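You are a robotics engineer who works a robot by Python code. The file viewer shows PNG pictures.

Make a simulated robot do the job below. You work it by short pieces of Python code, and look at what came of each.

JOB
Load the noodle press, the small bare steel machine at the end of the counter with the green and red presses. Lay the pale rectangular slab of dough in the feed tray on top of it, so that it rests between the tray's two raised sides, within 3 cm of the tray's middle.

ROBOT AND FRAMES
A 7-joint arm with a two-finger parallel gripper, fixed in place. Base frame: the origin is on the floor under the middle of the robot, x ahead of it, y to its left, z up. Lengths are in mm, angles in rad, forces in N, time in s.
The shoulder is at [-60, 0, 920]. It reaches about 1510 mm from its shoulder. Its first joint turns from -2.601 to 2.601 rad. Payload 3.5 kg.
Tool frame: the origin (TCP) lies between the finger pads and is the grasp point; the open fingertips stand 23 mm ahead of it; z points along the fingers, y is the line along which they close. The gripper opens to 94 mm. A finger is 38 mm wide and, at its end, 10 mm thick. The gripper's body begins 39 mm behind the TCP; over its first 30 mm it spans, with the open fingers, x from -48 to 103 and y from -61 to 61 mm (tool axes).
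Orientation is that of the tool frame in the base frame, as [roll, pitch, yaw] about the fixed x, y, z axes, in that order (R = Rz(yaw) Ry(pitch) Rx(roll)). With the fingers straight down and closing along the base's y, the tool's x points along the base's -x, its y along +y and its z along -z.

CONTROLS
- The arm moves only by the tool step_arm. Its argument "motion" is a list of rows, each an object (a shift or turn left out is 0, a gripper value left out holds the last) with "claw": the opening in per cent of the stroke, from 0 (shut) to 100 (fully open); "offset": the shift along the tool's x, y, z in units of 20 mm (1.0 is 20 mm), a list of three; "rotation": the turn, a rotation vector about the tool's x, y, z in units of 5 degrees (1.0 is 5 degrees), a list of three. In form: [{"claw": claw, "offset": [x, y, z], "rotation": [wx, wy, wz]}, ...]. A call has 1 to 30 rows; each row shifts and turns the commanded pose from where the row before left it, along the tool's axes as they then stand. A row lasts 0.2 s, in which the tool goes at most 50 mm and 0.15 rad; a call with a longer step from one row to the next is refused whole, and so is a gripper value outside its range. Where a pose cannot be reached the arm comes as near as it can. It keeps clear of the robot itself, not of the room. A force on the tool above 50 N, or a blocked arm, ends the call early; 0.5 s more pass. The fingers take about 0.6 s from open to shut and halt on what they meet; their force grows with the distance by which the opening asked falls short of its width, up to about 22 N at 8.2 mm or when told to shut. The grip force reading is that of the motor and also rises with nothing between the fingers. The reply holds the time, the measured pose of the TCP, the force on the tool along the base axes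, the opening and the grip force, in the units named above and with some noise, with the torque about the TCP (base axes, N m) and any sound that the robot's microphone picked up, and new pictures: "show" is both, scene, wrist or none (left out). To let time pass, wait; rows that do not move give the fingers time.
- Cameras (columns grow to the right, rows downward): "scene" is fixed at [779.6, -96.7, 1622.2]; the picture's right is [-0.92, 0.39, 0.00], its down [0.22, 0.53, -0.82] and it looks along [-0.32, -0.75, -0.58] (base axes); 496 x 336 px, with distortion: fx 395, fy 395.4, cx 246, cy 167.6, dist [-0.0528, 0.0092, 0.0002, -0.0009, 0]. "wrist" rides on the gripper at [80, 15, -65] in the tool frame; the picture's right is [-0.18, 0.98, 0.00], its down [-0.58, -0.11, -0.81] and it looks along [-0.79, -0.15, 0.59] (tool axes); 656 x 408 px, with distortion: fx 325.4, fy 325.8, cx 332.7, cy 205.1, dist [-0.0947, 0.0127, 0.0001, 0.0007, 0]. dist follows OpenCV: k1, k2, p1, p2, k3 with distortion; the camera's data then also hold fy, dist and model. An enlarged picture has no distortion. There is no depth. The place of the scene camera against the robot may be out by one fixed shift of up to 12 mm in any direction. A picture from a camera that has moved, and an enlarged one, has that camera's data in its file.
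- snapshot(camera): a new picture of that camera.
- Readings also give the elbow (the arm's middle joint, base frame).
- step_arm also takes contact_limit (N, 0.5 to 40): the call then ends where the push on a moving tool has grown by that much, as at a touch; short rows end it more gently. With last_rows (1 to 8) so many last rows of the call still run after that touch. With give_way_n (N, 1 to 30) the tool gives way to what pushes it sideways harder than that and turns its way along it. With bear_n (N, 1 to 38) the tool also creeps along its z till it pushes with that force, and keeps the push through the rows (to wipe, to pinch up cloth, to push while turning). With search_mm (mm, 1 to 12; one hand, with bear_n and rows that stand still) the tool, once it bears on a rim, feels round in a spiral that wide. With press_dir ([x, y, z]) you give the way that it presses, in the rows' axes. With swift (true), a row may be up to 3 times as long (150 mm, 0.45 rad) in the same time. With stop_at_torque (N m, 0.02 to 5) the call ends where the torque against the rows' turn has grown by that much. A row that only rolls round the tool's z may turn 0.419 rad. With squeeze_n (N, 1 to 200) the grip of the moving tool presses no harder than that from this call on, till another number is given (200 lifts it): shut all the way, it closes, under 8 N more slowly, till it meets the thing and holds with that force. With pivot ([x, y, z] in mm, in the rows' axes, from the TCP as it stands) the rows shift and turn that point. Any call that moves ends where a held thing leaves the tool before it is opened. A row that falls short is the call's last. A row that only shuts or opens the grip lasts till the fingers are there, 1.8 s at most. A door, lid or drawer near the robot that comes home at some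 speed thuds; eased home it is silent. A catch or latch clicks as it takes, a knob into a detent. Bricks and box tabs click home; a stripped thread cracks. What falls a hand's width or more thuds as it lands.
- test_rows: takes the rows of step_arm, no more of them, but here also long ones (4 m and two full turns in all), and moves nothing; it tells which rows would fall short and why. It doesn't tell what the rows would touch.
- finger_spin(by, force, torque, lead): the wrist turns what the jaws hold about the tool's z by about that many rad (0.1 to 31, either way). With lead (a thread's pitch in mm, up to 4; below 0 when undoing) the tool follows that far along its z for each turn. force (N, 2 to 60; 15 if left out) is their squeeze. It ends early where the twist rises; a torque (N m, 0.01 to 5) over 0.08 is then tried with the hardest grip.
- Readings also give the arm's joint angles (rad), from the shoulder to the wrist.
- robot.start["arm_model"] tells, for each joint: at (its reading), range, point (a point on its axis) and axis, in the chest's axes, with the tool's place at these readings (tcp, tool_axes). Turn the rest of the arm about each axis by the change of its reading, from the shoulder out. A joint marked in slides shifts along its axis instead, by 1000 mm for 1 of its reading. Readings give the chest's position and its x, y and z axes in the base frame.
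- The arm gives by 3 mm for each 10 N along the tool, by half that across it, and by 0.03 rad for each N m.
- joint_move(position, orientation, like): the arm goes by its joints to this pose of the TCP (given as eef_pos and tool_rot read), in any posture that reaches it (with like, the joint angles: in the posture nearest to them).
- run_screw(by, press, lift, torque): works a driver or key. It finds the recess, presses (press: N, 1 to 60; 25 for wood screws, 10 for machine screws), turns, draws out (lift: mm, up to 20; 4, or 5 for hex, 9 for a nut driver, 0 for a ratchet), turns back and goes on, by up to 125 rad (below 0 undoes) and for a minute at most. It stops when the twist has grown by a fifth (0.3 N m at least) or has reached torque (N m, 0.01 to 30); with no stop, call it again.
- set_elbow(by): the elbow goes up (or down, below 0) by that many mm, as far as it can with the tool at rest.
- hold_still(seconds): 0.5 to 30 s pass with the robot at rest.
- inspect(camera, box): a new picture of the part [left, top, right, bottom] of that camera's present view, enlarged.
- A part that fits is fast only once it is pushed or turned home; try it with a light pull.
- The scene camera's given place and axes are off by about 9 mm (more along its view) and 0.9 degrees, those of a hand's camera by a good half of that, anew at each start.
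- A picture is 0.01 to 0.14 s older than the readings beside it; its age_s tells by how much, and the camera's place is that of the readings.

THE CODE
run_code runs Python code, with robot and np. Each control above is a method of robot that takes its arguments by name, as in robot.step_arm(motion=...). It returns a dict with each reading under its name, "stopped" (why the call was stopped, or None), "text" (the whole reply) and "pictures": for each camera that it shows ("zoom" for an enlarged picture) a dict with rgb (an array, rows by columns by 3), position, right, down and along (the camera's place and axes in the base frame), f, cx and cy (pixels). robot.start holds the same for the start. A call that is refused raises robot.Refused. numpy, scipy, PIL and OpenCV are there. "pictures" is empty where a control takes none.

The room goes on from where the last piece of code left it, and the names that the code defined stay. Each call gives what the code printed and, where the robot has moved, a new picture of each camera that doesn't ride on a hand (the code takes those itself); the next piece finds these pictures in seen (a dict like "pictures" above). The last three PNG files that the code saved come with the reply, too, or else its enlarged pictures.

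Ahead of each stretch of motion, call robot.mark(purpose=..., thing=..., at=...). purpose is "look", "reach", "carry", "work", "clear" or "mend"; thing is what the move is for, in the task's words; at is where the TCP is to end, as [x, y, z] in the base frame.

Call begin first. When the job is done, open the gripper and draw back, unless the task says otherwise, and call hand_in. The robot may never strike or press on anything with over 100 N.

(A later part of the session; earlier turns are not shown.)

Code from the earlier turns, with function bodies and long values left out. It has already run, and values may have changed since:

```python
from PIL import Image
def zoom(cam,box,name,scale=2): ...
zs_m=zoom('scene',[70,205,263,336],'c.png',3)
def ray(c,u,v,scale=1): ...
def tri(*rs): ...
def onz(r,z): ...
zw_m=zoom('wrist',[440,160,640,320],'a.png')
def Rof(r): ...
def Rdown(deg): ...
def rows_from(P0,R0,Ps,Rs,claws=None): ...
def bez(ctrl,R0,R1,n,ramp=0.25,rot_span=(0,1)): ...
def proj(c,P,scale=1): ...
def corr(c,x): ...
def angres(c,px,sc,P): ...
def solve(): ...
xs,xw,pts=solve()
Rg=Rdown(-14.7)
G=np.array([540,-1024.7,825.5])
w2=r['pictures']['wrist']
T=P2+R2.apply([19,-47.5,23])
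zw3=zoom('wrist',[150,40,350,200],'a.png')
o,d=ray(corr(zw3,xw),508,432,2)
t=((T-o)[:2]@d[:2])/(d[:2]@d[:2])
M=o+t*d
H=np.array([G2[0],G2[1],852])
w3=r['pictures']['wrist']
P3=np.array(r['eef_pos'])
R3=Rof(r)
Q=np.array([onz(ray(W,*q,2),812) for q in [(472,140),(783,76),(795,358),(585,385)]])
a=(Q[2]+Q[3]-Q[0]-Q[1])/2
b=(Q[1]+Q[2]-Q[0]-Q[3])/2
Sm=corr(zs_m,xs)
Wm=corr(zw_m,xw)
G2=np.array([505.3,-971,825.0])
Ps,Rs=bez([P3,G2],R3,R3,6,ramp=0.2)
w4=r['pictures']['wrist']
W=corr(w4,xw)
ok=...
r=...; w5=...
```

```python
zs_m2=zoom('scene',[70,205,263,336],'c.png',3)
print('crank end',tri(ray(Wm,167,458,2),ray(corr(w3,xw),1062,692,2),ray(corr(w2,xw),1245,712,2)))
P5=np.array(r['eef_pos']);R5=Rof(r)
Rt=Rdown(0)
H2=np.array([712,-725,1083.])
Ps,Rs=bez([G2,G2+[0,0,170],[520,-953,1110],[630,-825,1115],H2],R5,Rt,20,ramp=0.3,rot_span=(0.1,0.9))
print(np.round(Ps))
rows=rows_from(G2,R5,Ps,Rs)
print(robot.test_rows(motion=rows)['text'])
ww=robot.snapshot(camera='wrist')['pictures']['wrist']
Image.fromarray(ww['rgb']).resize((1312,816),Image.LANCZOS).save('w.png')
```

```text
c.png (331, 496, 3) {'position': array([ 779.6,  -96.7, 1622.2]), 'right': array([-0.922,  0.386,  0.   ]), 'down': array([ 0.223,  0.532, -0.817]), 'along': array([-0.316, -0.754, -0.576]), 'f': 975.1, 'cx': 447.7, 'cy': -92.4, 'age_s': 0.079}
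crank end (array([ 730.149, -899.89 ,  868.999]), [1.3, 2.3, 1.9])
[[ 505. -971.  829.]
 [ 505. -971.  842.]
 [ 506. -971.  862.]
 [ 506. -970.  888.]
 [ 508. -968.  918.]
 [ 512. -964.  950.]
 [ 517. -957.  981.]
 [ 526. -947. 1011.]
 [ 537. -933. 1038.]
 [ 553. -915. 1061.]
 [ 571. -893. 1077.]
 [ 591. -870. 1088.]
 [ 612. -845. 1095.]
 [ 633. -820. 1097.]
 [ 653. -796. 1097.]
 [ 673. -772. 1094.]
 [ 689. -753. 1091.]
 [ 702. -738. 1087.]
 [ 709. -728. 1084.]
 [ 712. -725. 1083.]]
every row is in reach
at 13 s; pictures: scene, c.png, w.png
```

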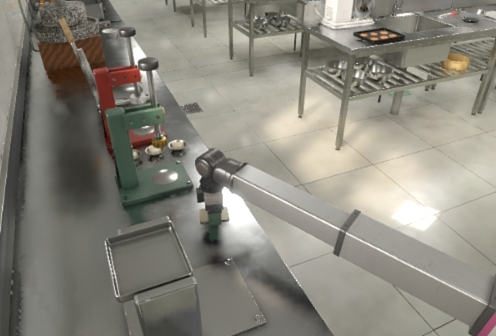

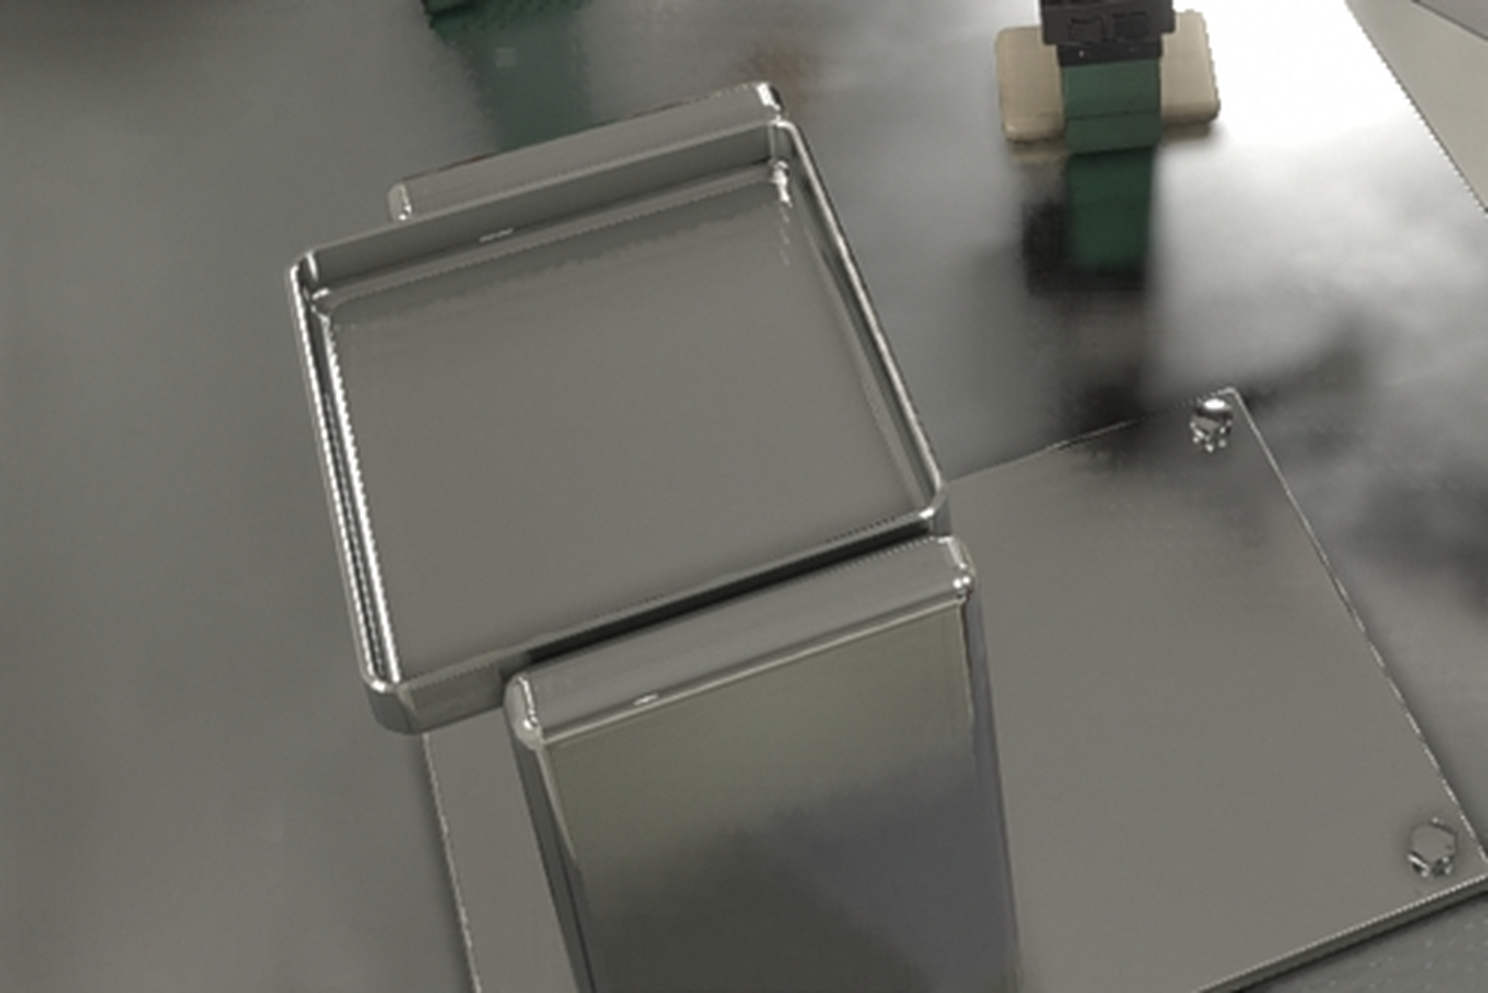

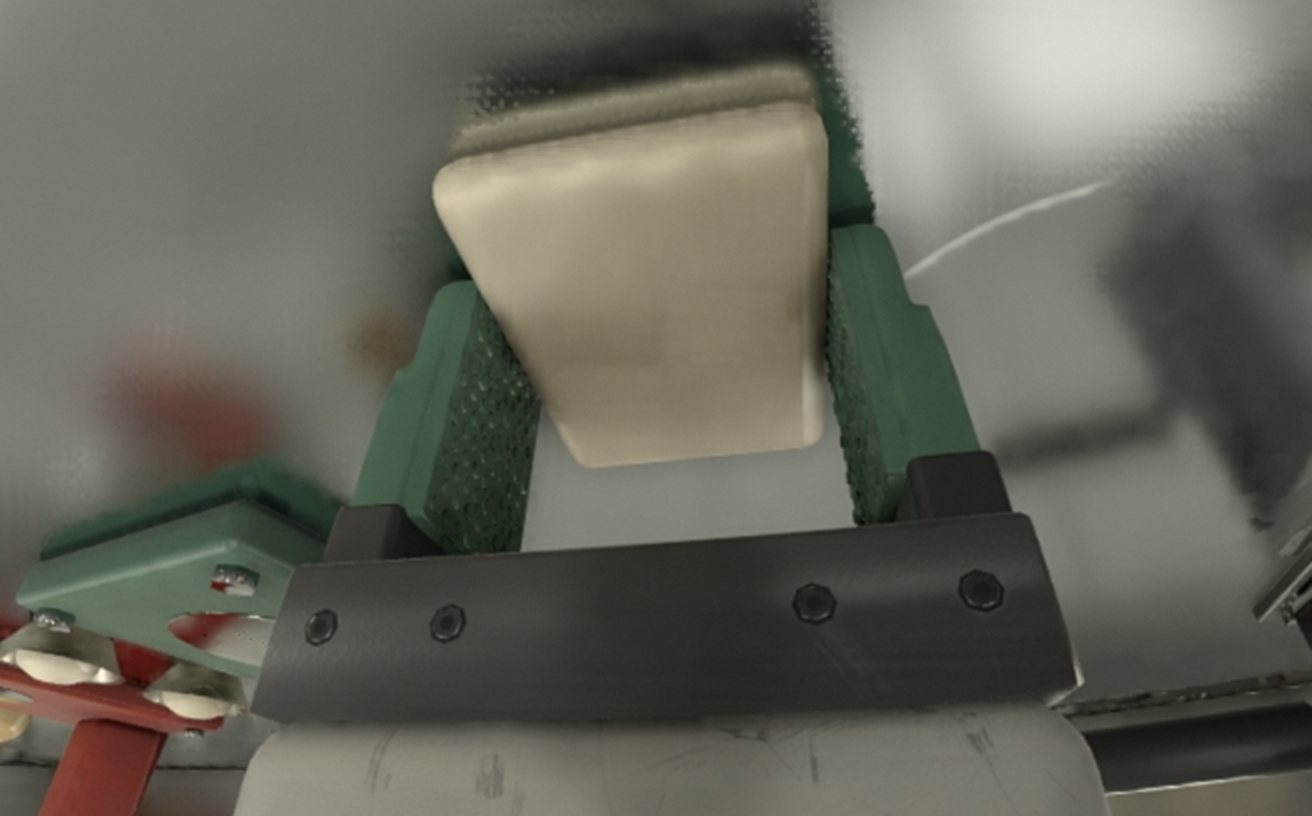

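```python
r=robot.hold_still(seconds=0.5);print(r['text'])
```

```text
t: 13.8
eef_pos: [504.6, -971.6, 825.4]
tool_rot: [3.138, 0.006, 2.882]
wrist_force: [-0.8, -0.2, 1.9]
mean force: [-0.32, -0.2, 1.84]
wrist_torque: [-0.11, 0.07, -0.03]
grip_width: 62.8
grip_force: 4.6
joint angles: [1.044, 1.641, 0.295, 0.29, 0.005, -1.639, -0.785]
elbow: [452.8, -885.5, 991.0]
chest position: [-60.8, -2.5, 919.8]
chest axes: [[1.0, 0.0, 0.0004], [0.0, 1.0, 0.0014], [-0.0004, -0.0014, 1.0]]
at 14 s; pictures: scene
```

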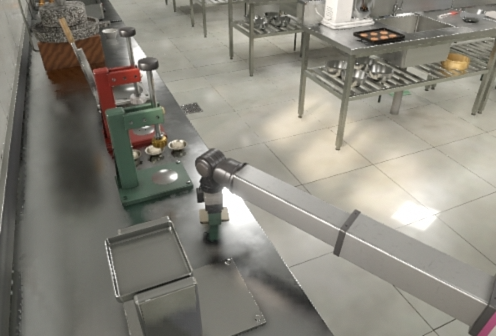

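```python
ww=robot.snapshot(camera='wrist')['pictures']['wrist']
Image.fromarray(ww['rgb']).resize((1312,816),Image.LANCZOS).save('w.png')
zs5=zoom('scene',[170,185,250,239],'b.png')
```

```text
b.png (331, 496, 3) {'position': array([ 779.6,  -96.7, 1622.2]), 'right': array([-0.922,  0.386,  0.   ]), 'down': array([ 0.223,  0.532, -0.817]), 'along': array([-0.316, -0.754, -0.576]), 'f': 2412.8, 'cx': 468.4, 'cy': -106.4, 'age_s': 0.087}
at 14 s; pictures: w.png, b.png
```

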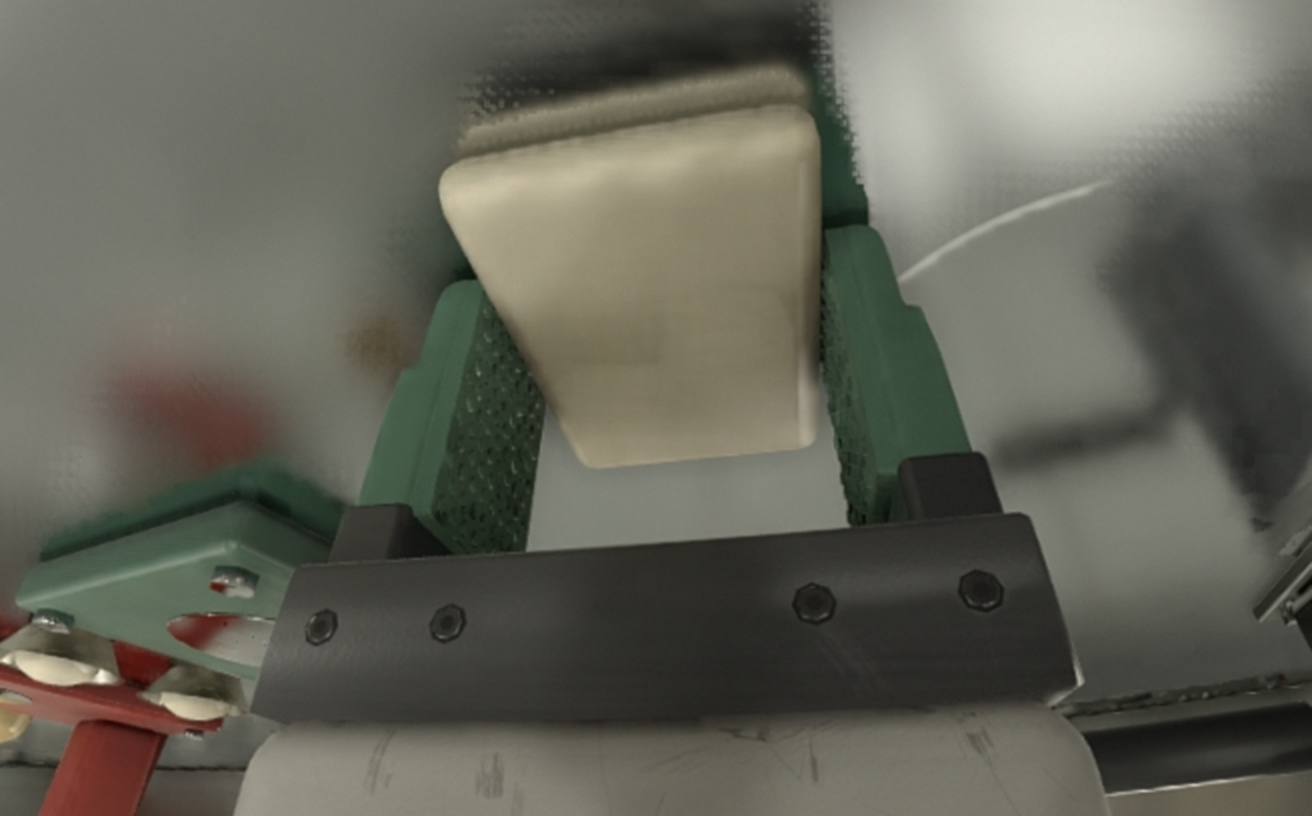

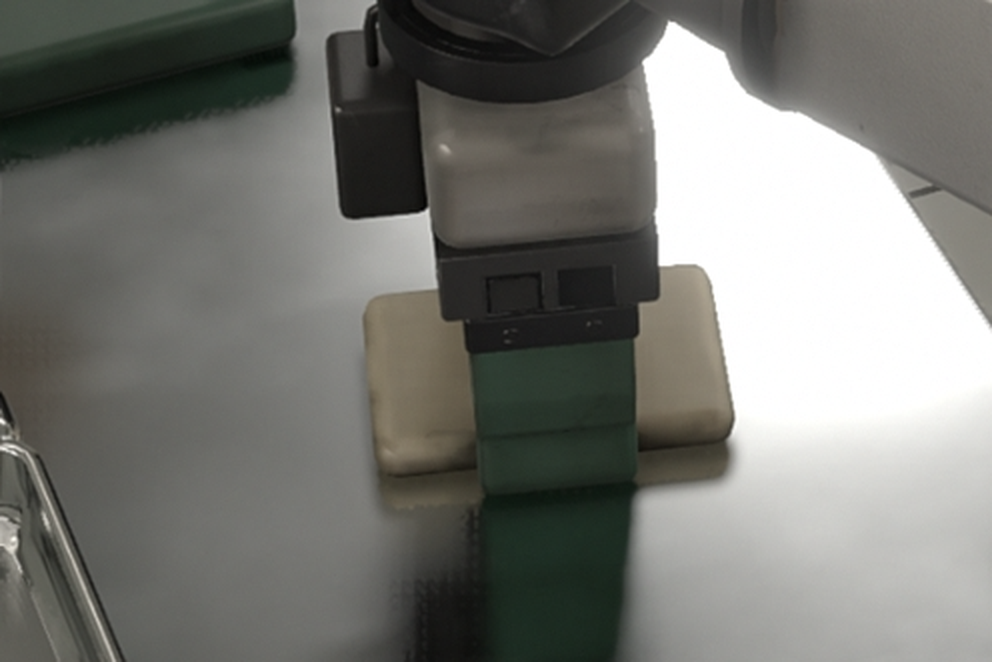

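```python
robot.mark(purpose='carry',thing='slab of dough',at=[747,-688,1026])
r=robot.step_arm(motion=rows,squeeze_n=5,show='wrist')
print(r['text'])
w6=r['pictures']['wrist']
Image.fromarray(w6['rgb']).resize((1312,816),Image.LANCZOS).save('w.png')
zs6=zoom('scene',[70,175,263,306],'c.png',3)
```

```text
t: 15.1
eef_pos: [507.0, -967.8, 904.5]
tool_rot: [-3.139, 0.006, 2.897]
wrist_force: [0.0, -0.4, 0.2]
wrist_torque: [-0.02, -0.01, -0.02]
grip_width: 53.0
grip_force: 0.0
joint angles: [1.04, 1.71, 0.298, 0.293, 0.0, -1.705, -0.796]
elbow: [456.8, -881.9, 1064.0]
joints allow a turn about the tool's z of: [3.665, -2.094]
chest position: [-60.7, -2.4, 919.8]
chest axes: [[1.0, 0.0, 0.0004], [0.0, 1.0, 0.0014], [-0.0004, -0.0014, 1.0]]
stopped in row 5: the held thing left the tool; the commanded pose is now the measured one
c.png (331, 496, 3) {'position': array([ 779.6,  -96.7, 1622.2]), 'right': array([-0.922,  0.386,  0.   ]), 'down': array([ 0.223,  0.532, -0.817]), 'along': array([-0.316, -0.754, -0.576]), 'f': 981.8, 'cx': 448.6, 'cy': -18.4, 'age_s': 0.092}
at 16 s; pictures: scene, w.png, c.png
```

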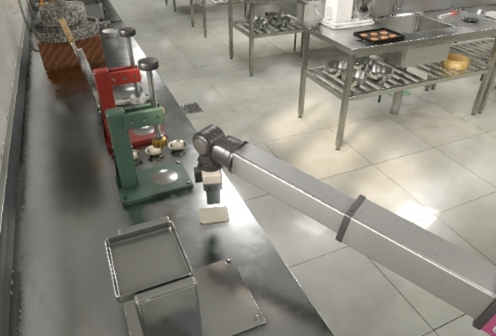

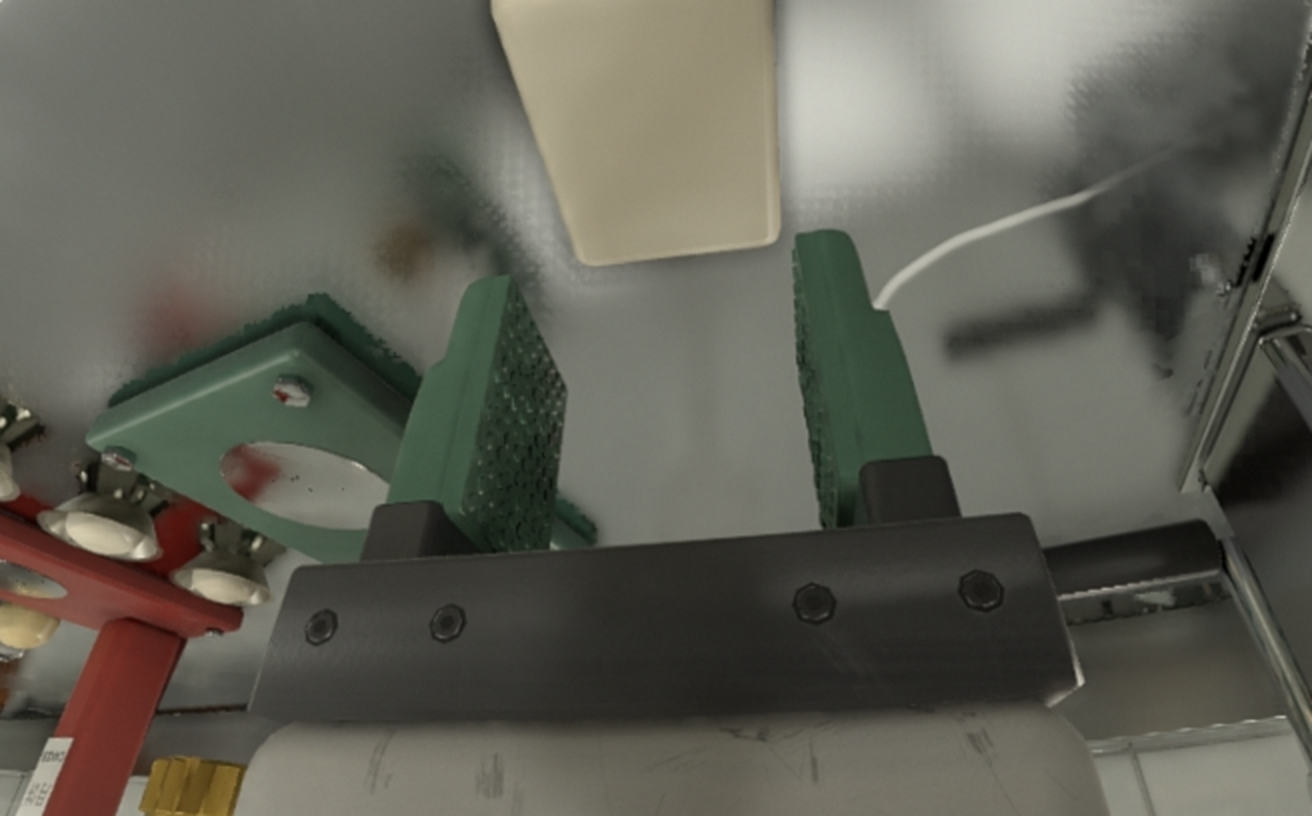

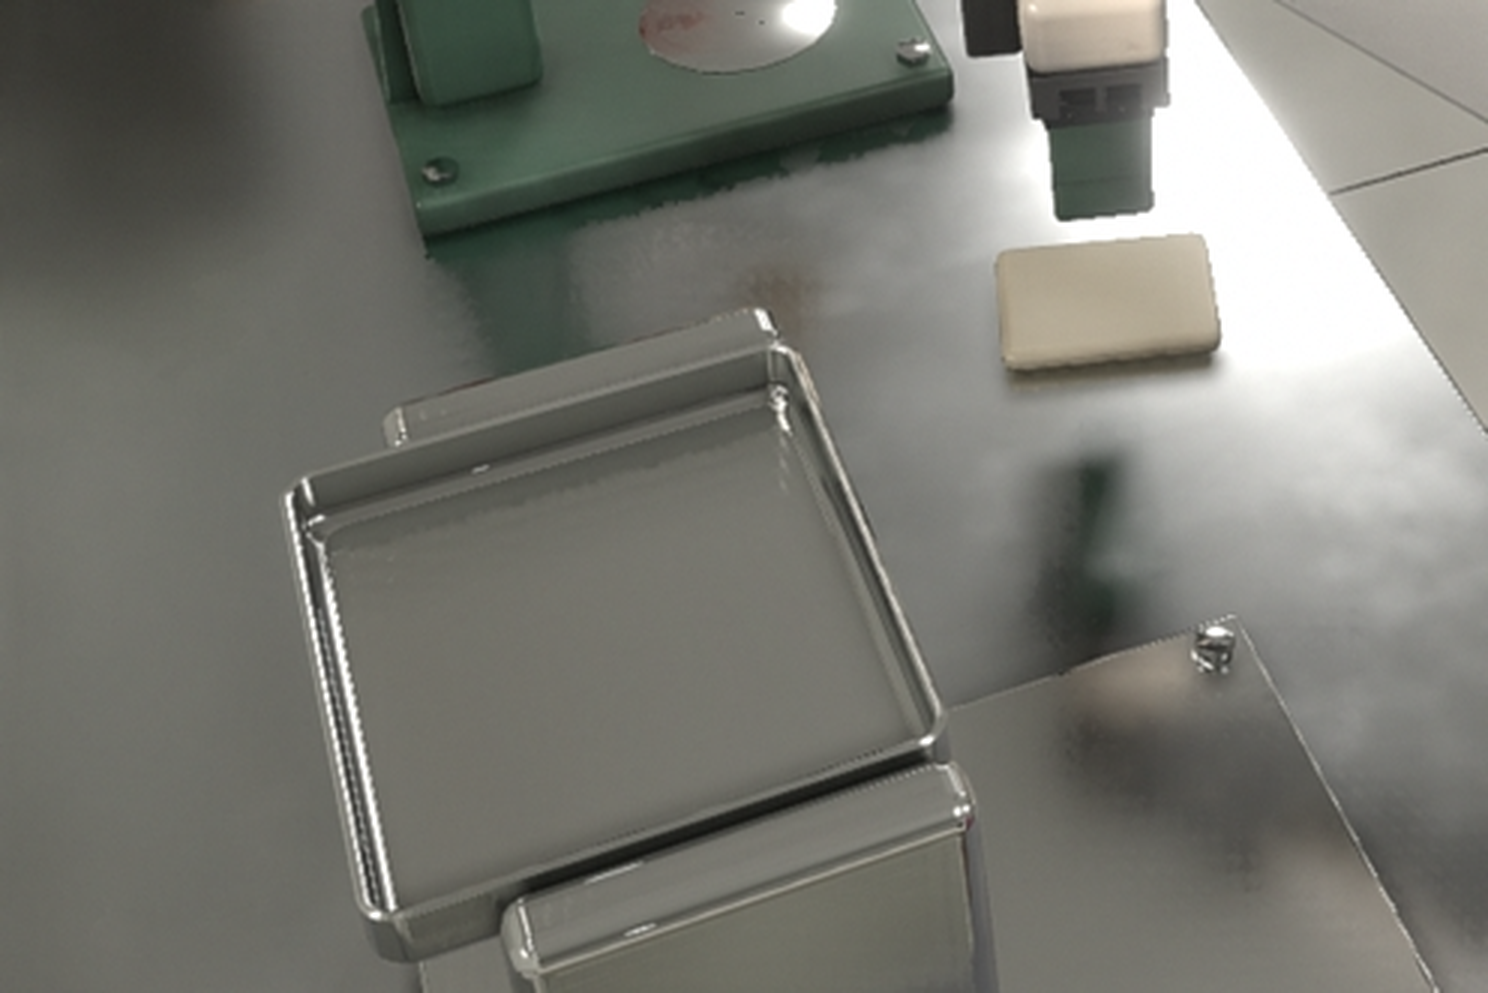

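```python
P6=np.array(r['eef_pos']);R6=Rof(r)
zs7=zoom('scene',[180,190,250,237],'b.png',3)
ww2=robot.snapshot(camera='wrist')['pictures']['wrist']
Image.fromarray(ww2['rgb']).resize((1312,816),Image.LANCZOS).save('w.png')
W=corr(ww2,xw)
print([onz(ray(W,*q,2),812) for q in [(592,260),(766,237),(511,12),(760,5)]])
# strip of the earlier close views
im=np.concatenate([x['rgb'][20:250,190:460] for x in (w4,w5,ww)],1)
Image.fromarray(im).resize((im.shape[1]*2,im.shape[0]*2),Image.LANCZOS).save('c.png')
```

```text
b.png (331, 496, 3) {'position': array([ 779.6,  -96.7, 1622.2]), 'right': array([-0.922,  0.386,  0.   ]), 'down': array([ 0.223,  0.532, -0.817]), 'along': array([-0.316, -0.754, -0.576]), 'f': 2767.8, 'cx': 465.7, 'cy': -156.6, 'age_s': 0.079}
[array([  537.811, -1008.866,   812.   ]), array([ 552.142, -953.973,  812.   ]), array([ 461.798, -988.032,  812.   ]), array([ 485.344, -933.444,  812.   ])]
at 18 s; pictures: b.png, w.png, c.png
```

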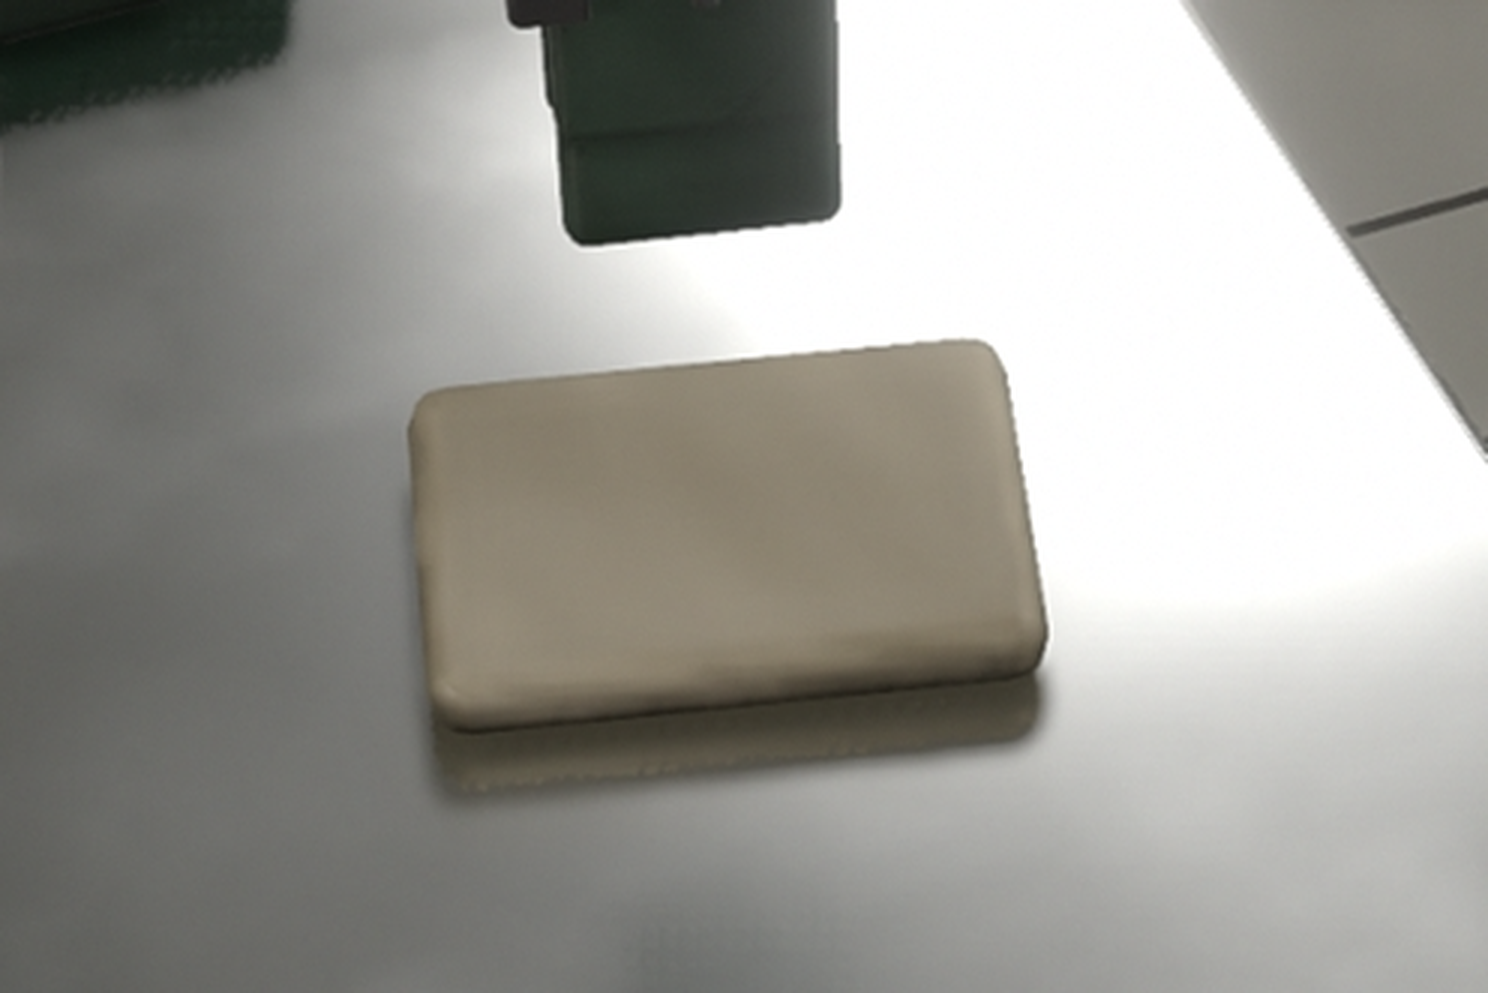

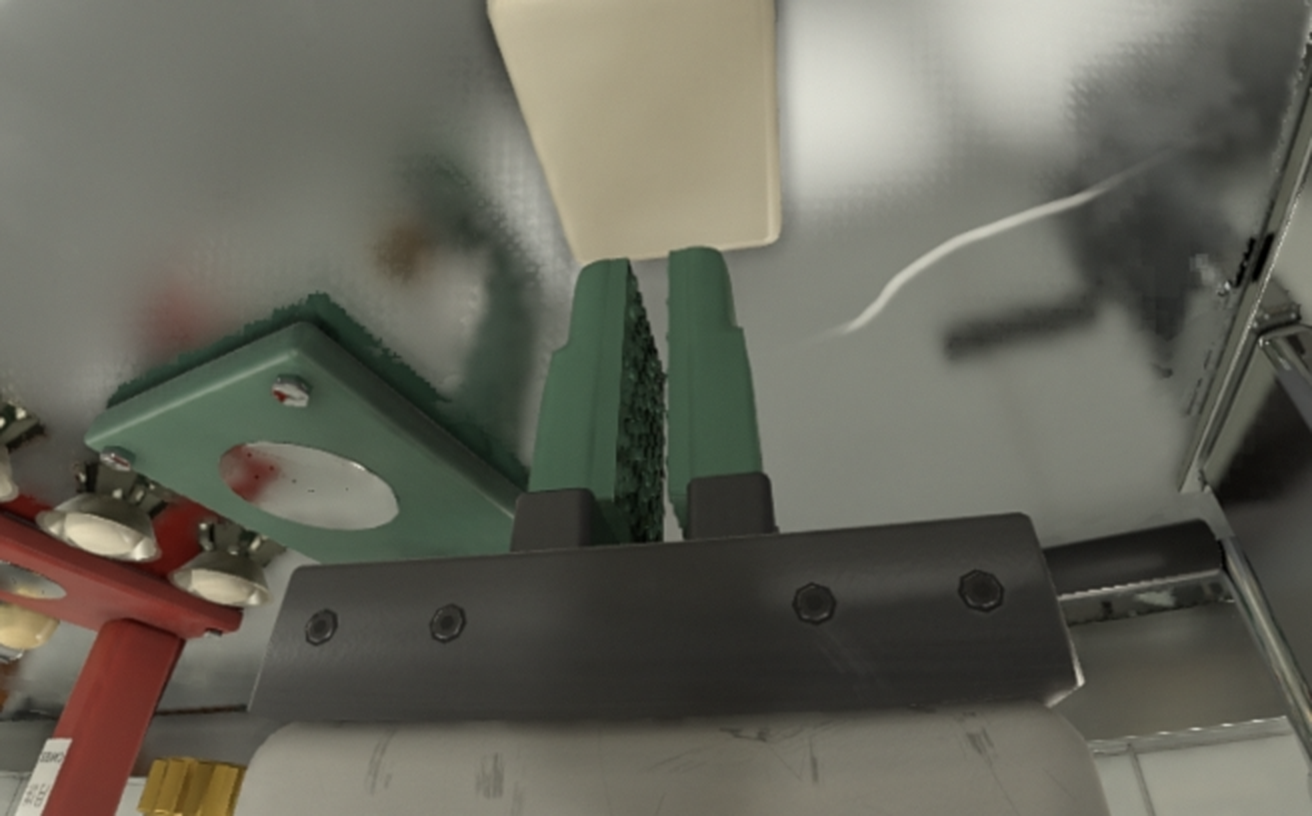

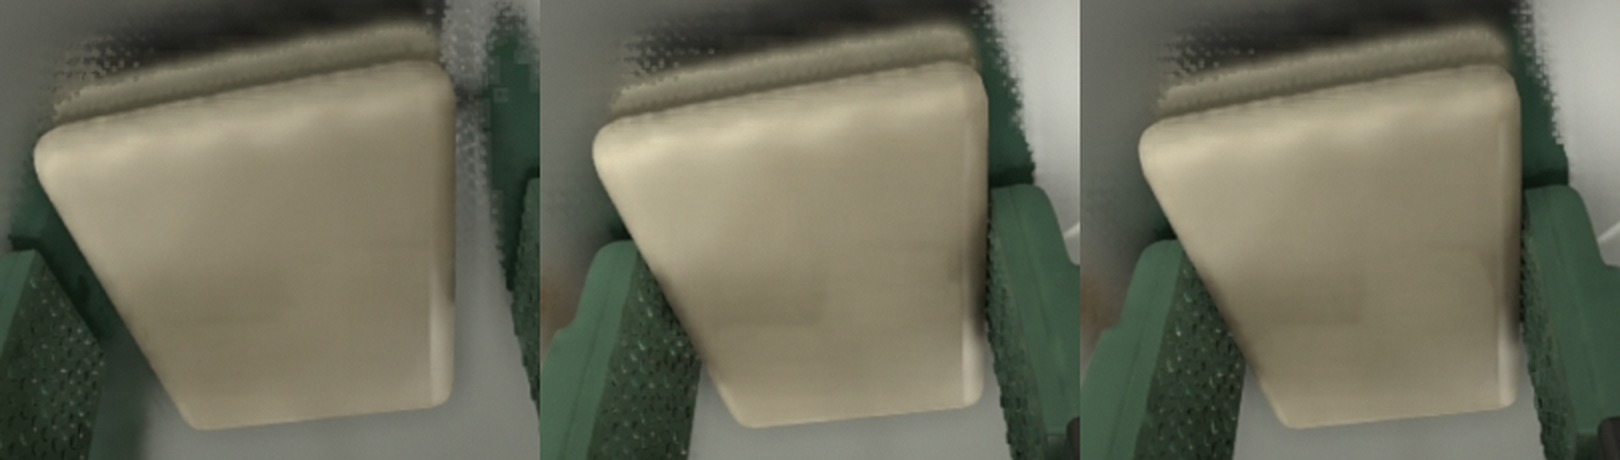

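```python
S=corr(zs7,xs)
Qs=np.array([onz(ray(S,*q,3),812) for q in [(975,350),(1015,612),(455,678),(440,405)]]);print(Qs,Qs.mean(0))
Rg=Rdown(-14.7)
G3=np.array([506.5,-971.2,823.3])
H3=G3+[0,0,22]
Ps,Rs=bez([P6,H3+[0,0,25],H3],R6,Rg,6,ramp=0.4)
robot.mark(purpose='mend',thing='slab of dough',at=[float(a) for a in G3])
r=robot.step_arm(motion=rows_from(P6,R6,Ps,Rs,[100]*6),squeeze_n=10,show='wrist')
print(r['text'])
def slab_there(w,Q):
    W=corr(w,xw);ok=True
    for q in Q:
        u,v=proj(W,Q.mean(0)+0.8*(q-Q.mean(0)));c=w['rgb'][int(v)-2:int(v)+3,int(u)-2:int(u)+3].reshape(-1,3).mean(0)
        ok&=bool(c[0]-c[2]>18 and c[0]>c[1])
    return ok
if r['grip_width']>88 and slab_there(r['pictures']['wrist'],Q):
    Ps,Rs=bez([H3,G3],Rg,Rg,6,ramp=0.25)
    r=robot.step_arm(motion=rows_from(H3,Rg,Ps,Rs),contact_limit=3,show='wrist')
    print(r['text'])
w7=r['pictures']['wrist']
Image.fromarray(w7['rgb']).resize((1312,816),Image.LANCZOS).save('w.png')
zw7=zoom('wrist',[170,70,500,240],'a.png')
```

```text
[[  460.584  -987.843   812.   ]
 [  476.243  -931.707   812.   ]
 [  554.689  -951.051   812.   ]
 [  538.058 -1008.26    812.   ]] [ 507.393 -969.715  812.   ]
t: 19.7
eef_pos: [507.2, -971.6, 844.1]
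tool_rot: [3.141, 0.004, 2.889]
wrist_force: [0.6, -0.7, -0.2]
wrist_torque: [0.01, 0.01, 0.01]
grip_width: 94.3
grip_force: 0.0
joint angles: [1.042, 1.658, 0.297, 0.291, 0.002, -1.655, -0.789]
elbow: [455.4, -885.0, 1008.2]
joints allow a turn about the tool's z of: [3.665, -2.094]
chest position: [-60.7, -2.5, 919.8]
chest axes: [[1.0, 0.0, 0.0004], [0.0, 1.0, 0.0015], [-0.0004, -0.0015, 1.0]]
t: 21.3
eef_pos: [507.2, -970.8, 822.7]
tool_rot: [3.141, 0.004, 2.889]
wrist_force: [-0.9, 0.5, -0.2]
wrist_torque: [-0.04, 0.01, -0.02]
grip_width: 94.3
grip_force: 0.0
joint angles: [1.042, 1.639, 0.295, 0.29, 0.002, -1.635, -0.789]
elbow: [454.7, -885.6, 989.9]
joints allow a turn about the tool's z of: [3.665, -2.094]
chest position: [-60.7, -2.5, 919.8]
chest axes: [[1.0, 0.0, 0.0004], [0.0, 1.0, 0.0014], [-0.0004, -0.0014, 1.0]]
a.png (412, 656, 3) {'position': array([ 430.1, -934.3,  887.6]), 'right': array([0.424, 0.906, 0.001]), 'down': array([ 0.533, -0.25 ,  0.808]), 'along': array([ 0.733, -0.342, -0.589]), 'f': 620.1, 'cx': 323.6, 'cy': 305.8, 'age_s': 0.068}
at 21 s; pictures: scene, w.png, a.png
```

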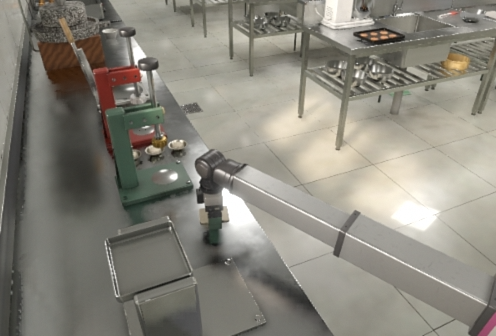

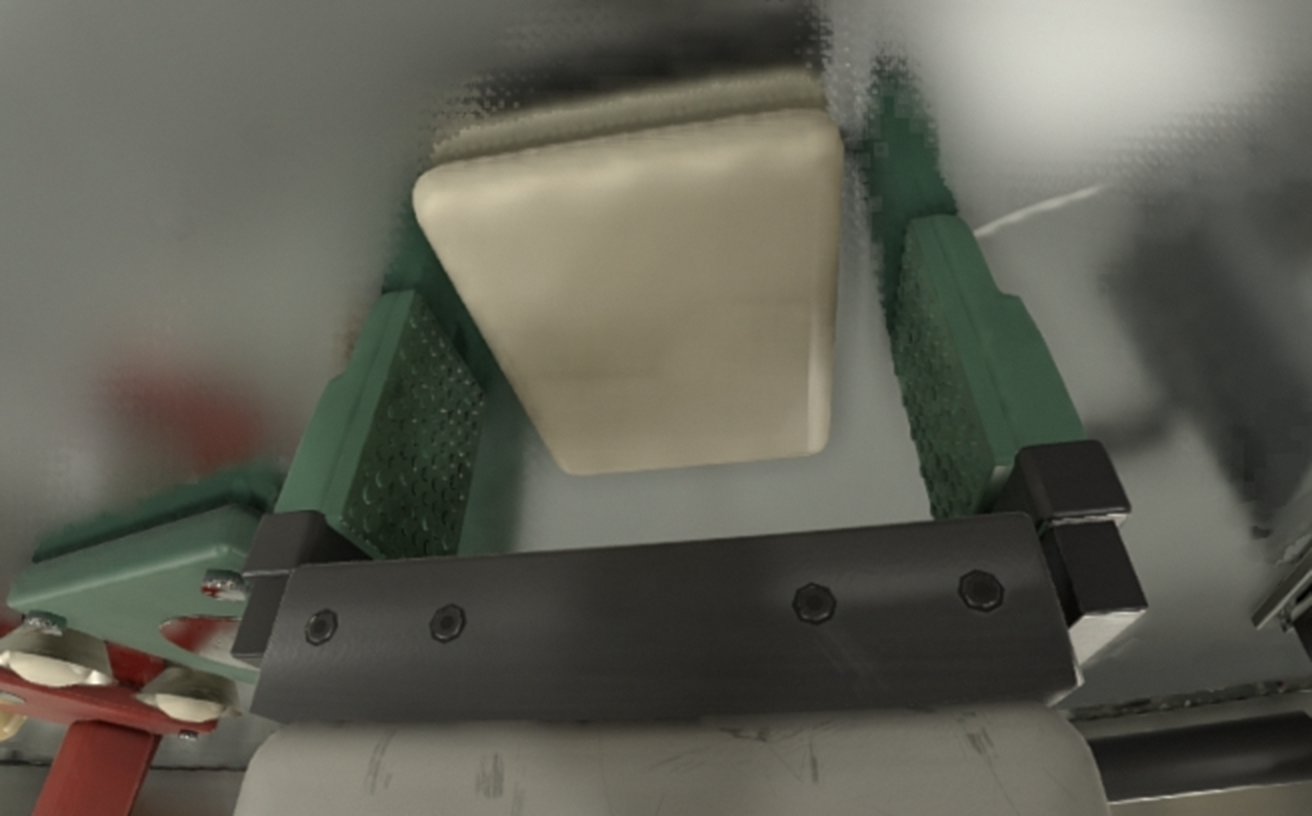

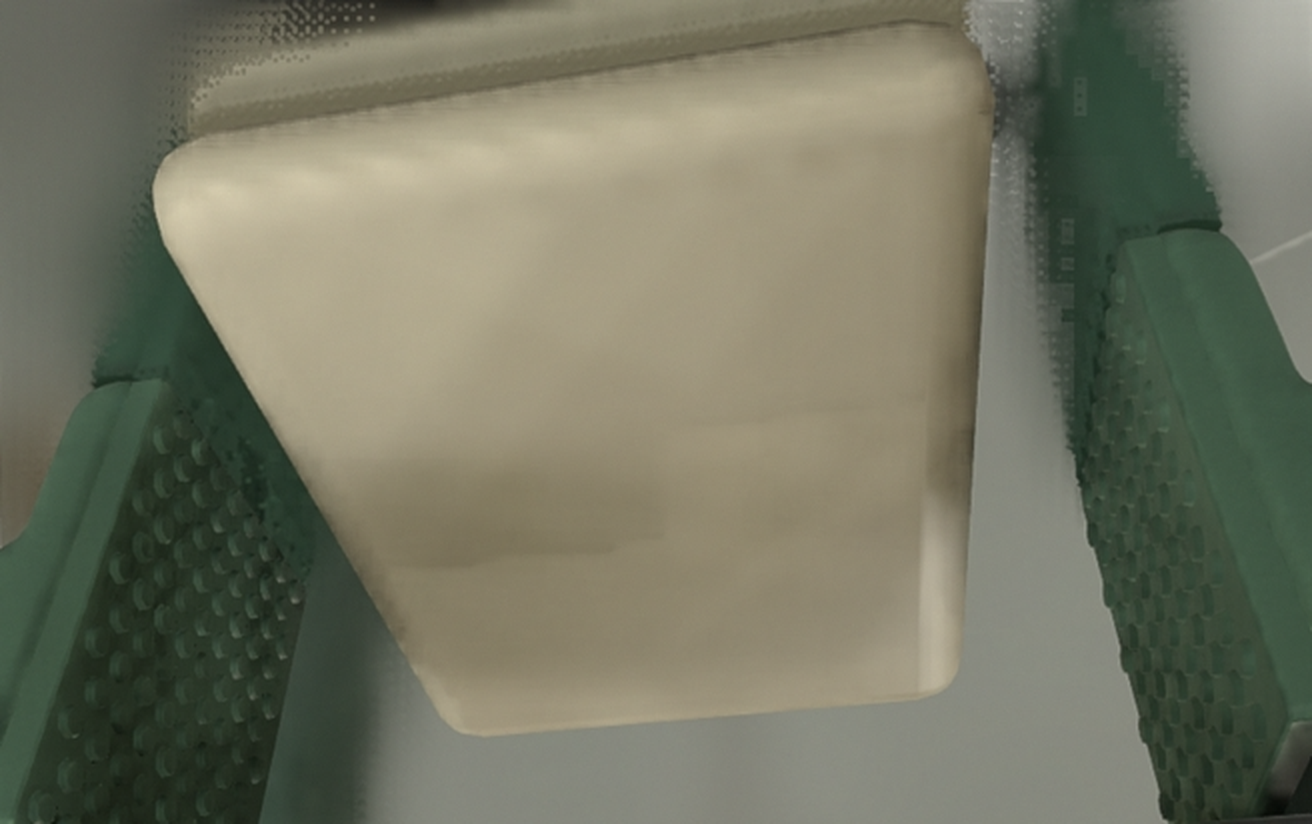

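```python
r=robot.step_arm(motion=[{'claw':0},{},{},{}],squeeze_n=9,show='wrist')
print(r['text'])
w8=r['pictures']['wrist']
Image.fromarray(w8['rgb']).resize((1312,816),Image.LANCZOS).save('w.png')
zw8=zoom('wrist',[170,50,500,240],'a.png')
zs8=zoom('scene',[180,190,250,237],'b.png',2)
```

```text
t: 24.2
eef_pos: [507.7, -970.6, 822.7]
tool_rot: [3.139, -0.005, 2.886]
wrist_force: [-0.8, 0.5, 1.7]
mean force: [-0.09, -0.1, 0.79]
wrist_torque: [-0.1, -0.11, 0.01]
grip_width: 59.1
grip_force: 6.5
joint angles: [1.042, 1.639, 0.295, 0.29, -0.003, -1.642, -0.785]
elbow: [458.7, -883.4, 989.2]
joints allow a turn about the tool's z of: [3.665, -2.094]
chest position: [-60.8, -2.4, 919.8]
chest axes: [[1.0, 0.0, 0.0004], [0.0, 1.0, 0.0014], [-0.0004, -0.0014, 1.0]]
a.png (412, 656, 3) {'position': array([ 432.4, -936.2,  889. ]), 'right': array([0.426, 0.905, 0.002]), 'down': array([ 0.537, -0.254,  0.804]), 'along': array([ 0.728, -0.341, -0.595]), 'f': 616.4, 'cx': 323.6, 'cy': 325.8, 'age_s': 0.092}
b.png (331, 496, 3) {'position': array([ 779.6,  -96.7, 1622.2]), 'right': array([-0.922,  0.386,  0.   ]), 'down': array([ 0.223,  0.532, -0.817]), 'along': array([-0.316, -0.754, -0.576]), 'f': 2767.8, 'cx': 465.7, 'cy': -156.6, 'age_s': 0.086}
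at 24 s; pictures: scene, w.png, a.png, b.png
```

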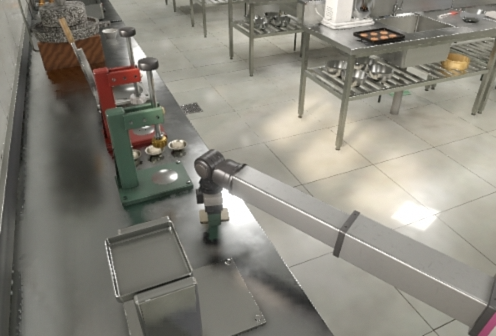

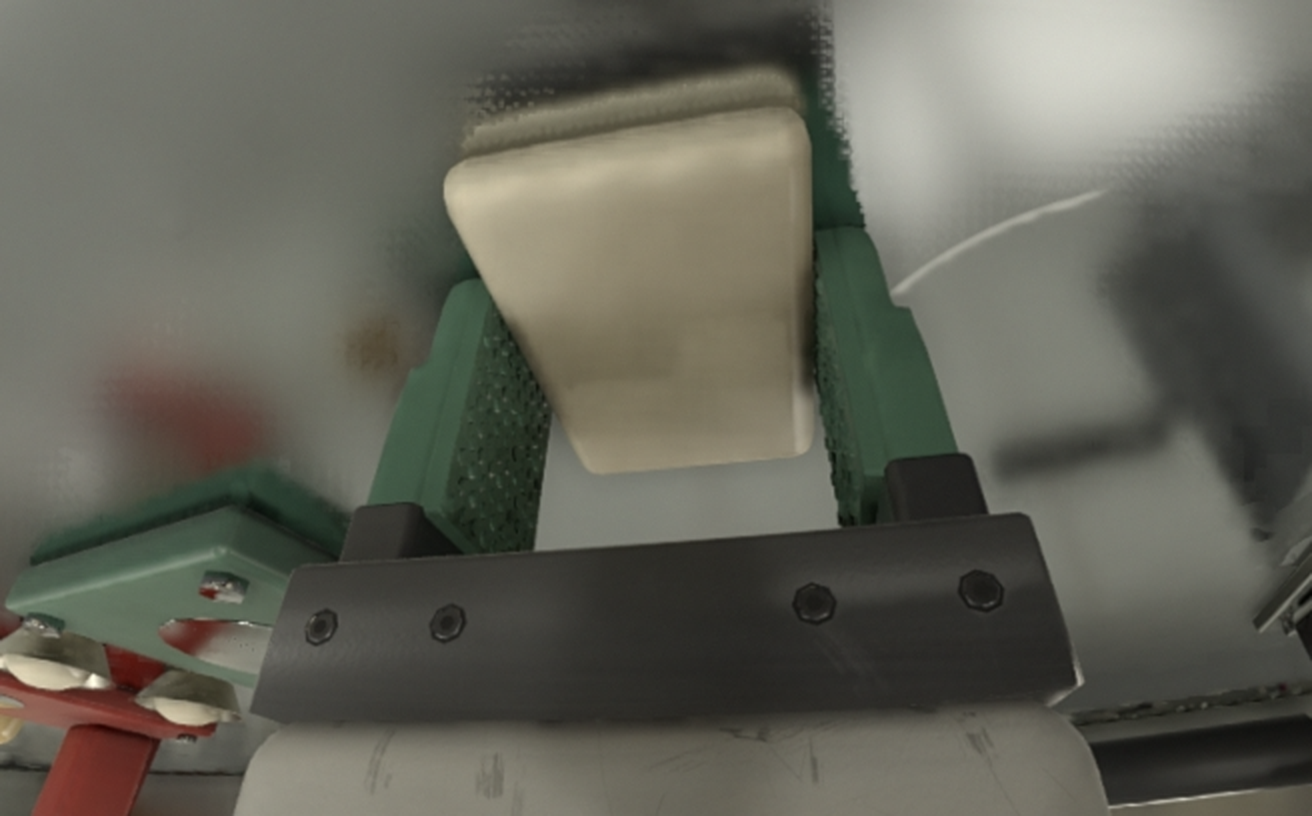

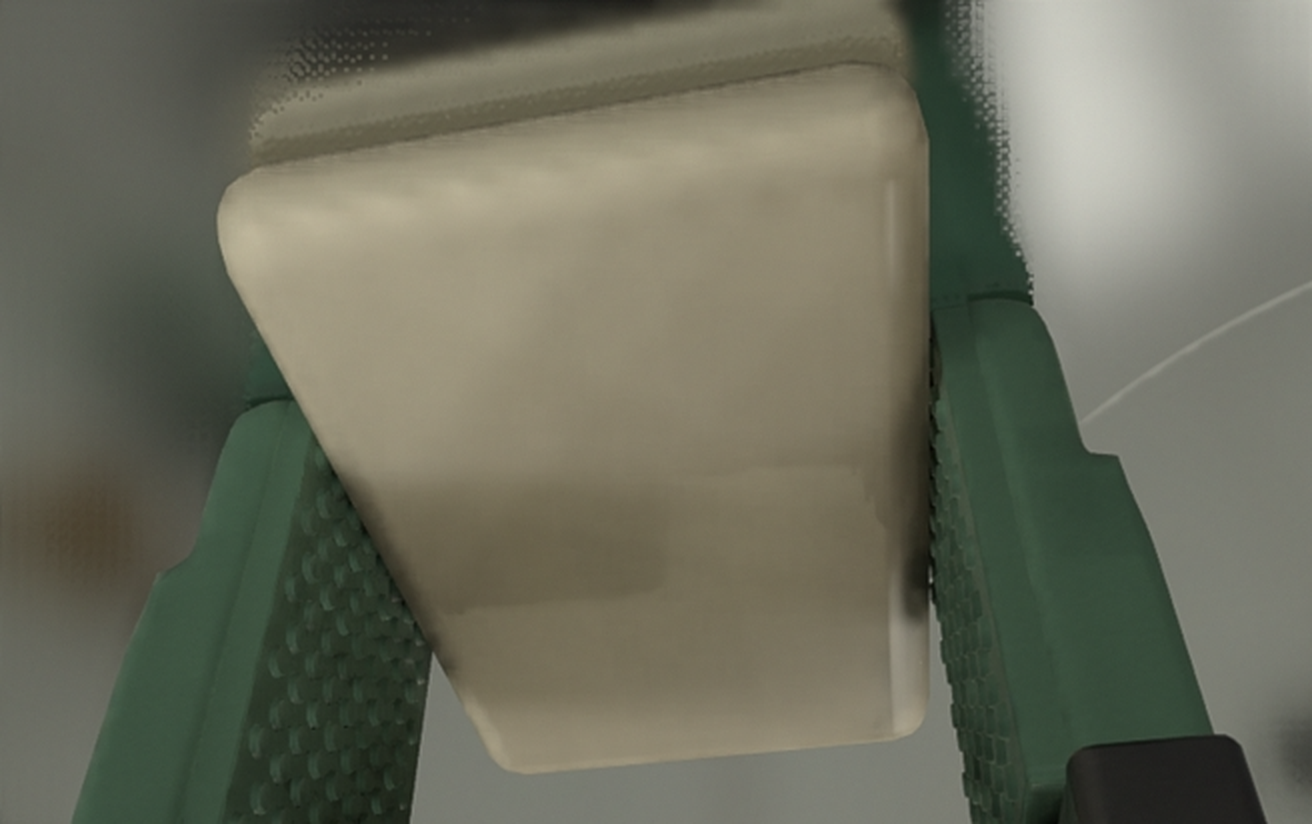

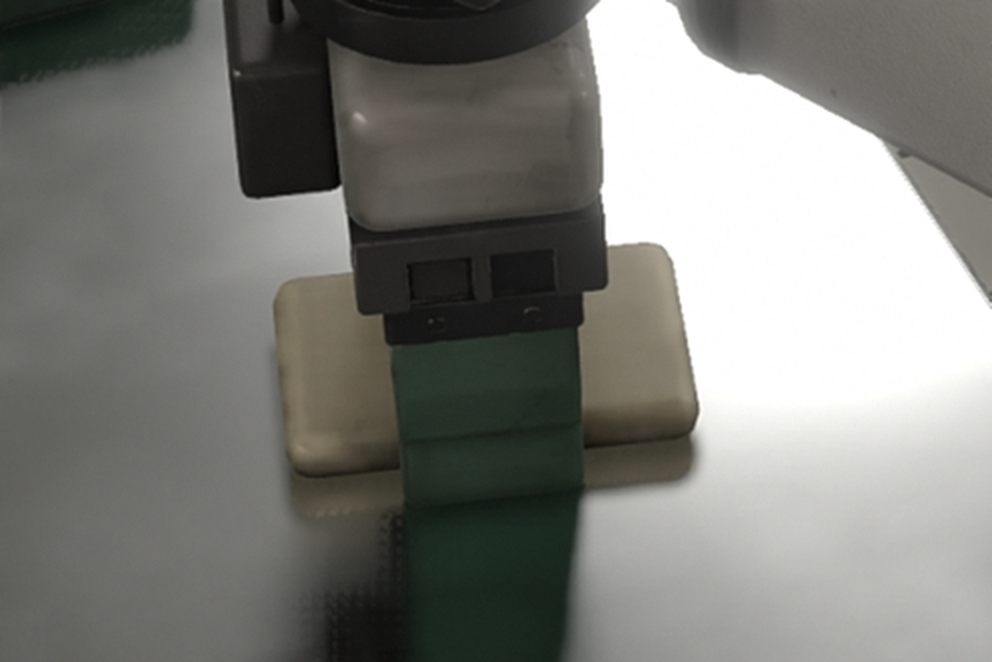

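```python
robot.mark(purpose='carry',thing='slab of dough',at=[747,-688,1024])
r=robot.step_arm(motion=[{'offset':[0,0,-d/20]} for d in (0.5,1,1.5,2,2,2)]+[{},{},{}],show='wrist')
print(r['text'])
w9=r['pictures']['wrist']
Image.fromarray(w9['rgb']).resize((1312,816),Image.LANCZOS).save('w.png')
zw9=zoom('wrist',[170,50,500,240],'a.png')
zs9=zoom('scene',[180,190,250,237],'b.png',2)
```

```text
t: 26.2
eef_pos: [506.1, -970.7, 830.8]
tool_rot: [-3.139, -0.006, 2.887]
wrist_force: [0.7, 0.4, -0.5]
mean force: [0.2, 0.32, -1.22]
wrist_torque: [0.02, 0.01, -0.01]
grip_width: 56.3
grip_force: 7.5
joint angles: [1.04, 1.648, 0.297, 0.291, -0.007, -1.646, -0.785]
elbow: [458.2, -884.3, 999.5]
joints allow a turn about the tool's z of: [3.665, -2.094]
chest position: [-60.0, -1.6, 919.4]
chest axes: [[1.0, 0.0, 0.0003], [0.0, 1.0, 0.0015], [-0.0003, -0.0015, 1.0]]
a.png (412, 656, 3) {'position': array([ 432.3, -936.5,  896.8]), 'right': array([ 0.426,  0.905, -0.005]), 'down': array([ 0.54 , -0.25 ,  0.804]), 'along': array([ 0.726, -0.345, -0.595]), 'f': 616.4, 'cx': 323.6, 'cy': 325.8, 'age_s': 0.086}
b.png (331, 496, 3) {'position': array([ 779.6,  -96.7, 1622.2]), 'right': array([-0.922,  0.386,  0.   ]), 'down': array([ 0.223,  0.532, -0.817]), 'along': array([-0.316, -0.754, -0.576]), 'f': 2767.8, 'cx': 465.7, 'cy': -156.6, 'age_s': 0.08}
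at 26 s; pictures: scene, w.png, a.png, b.png
```

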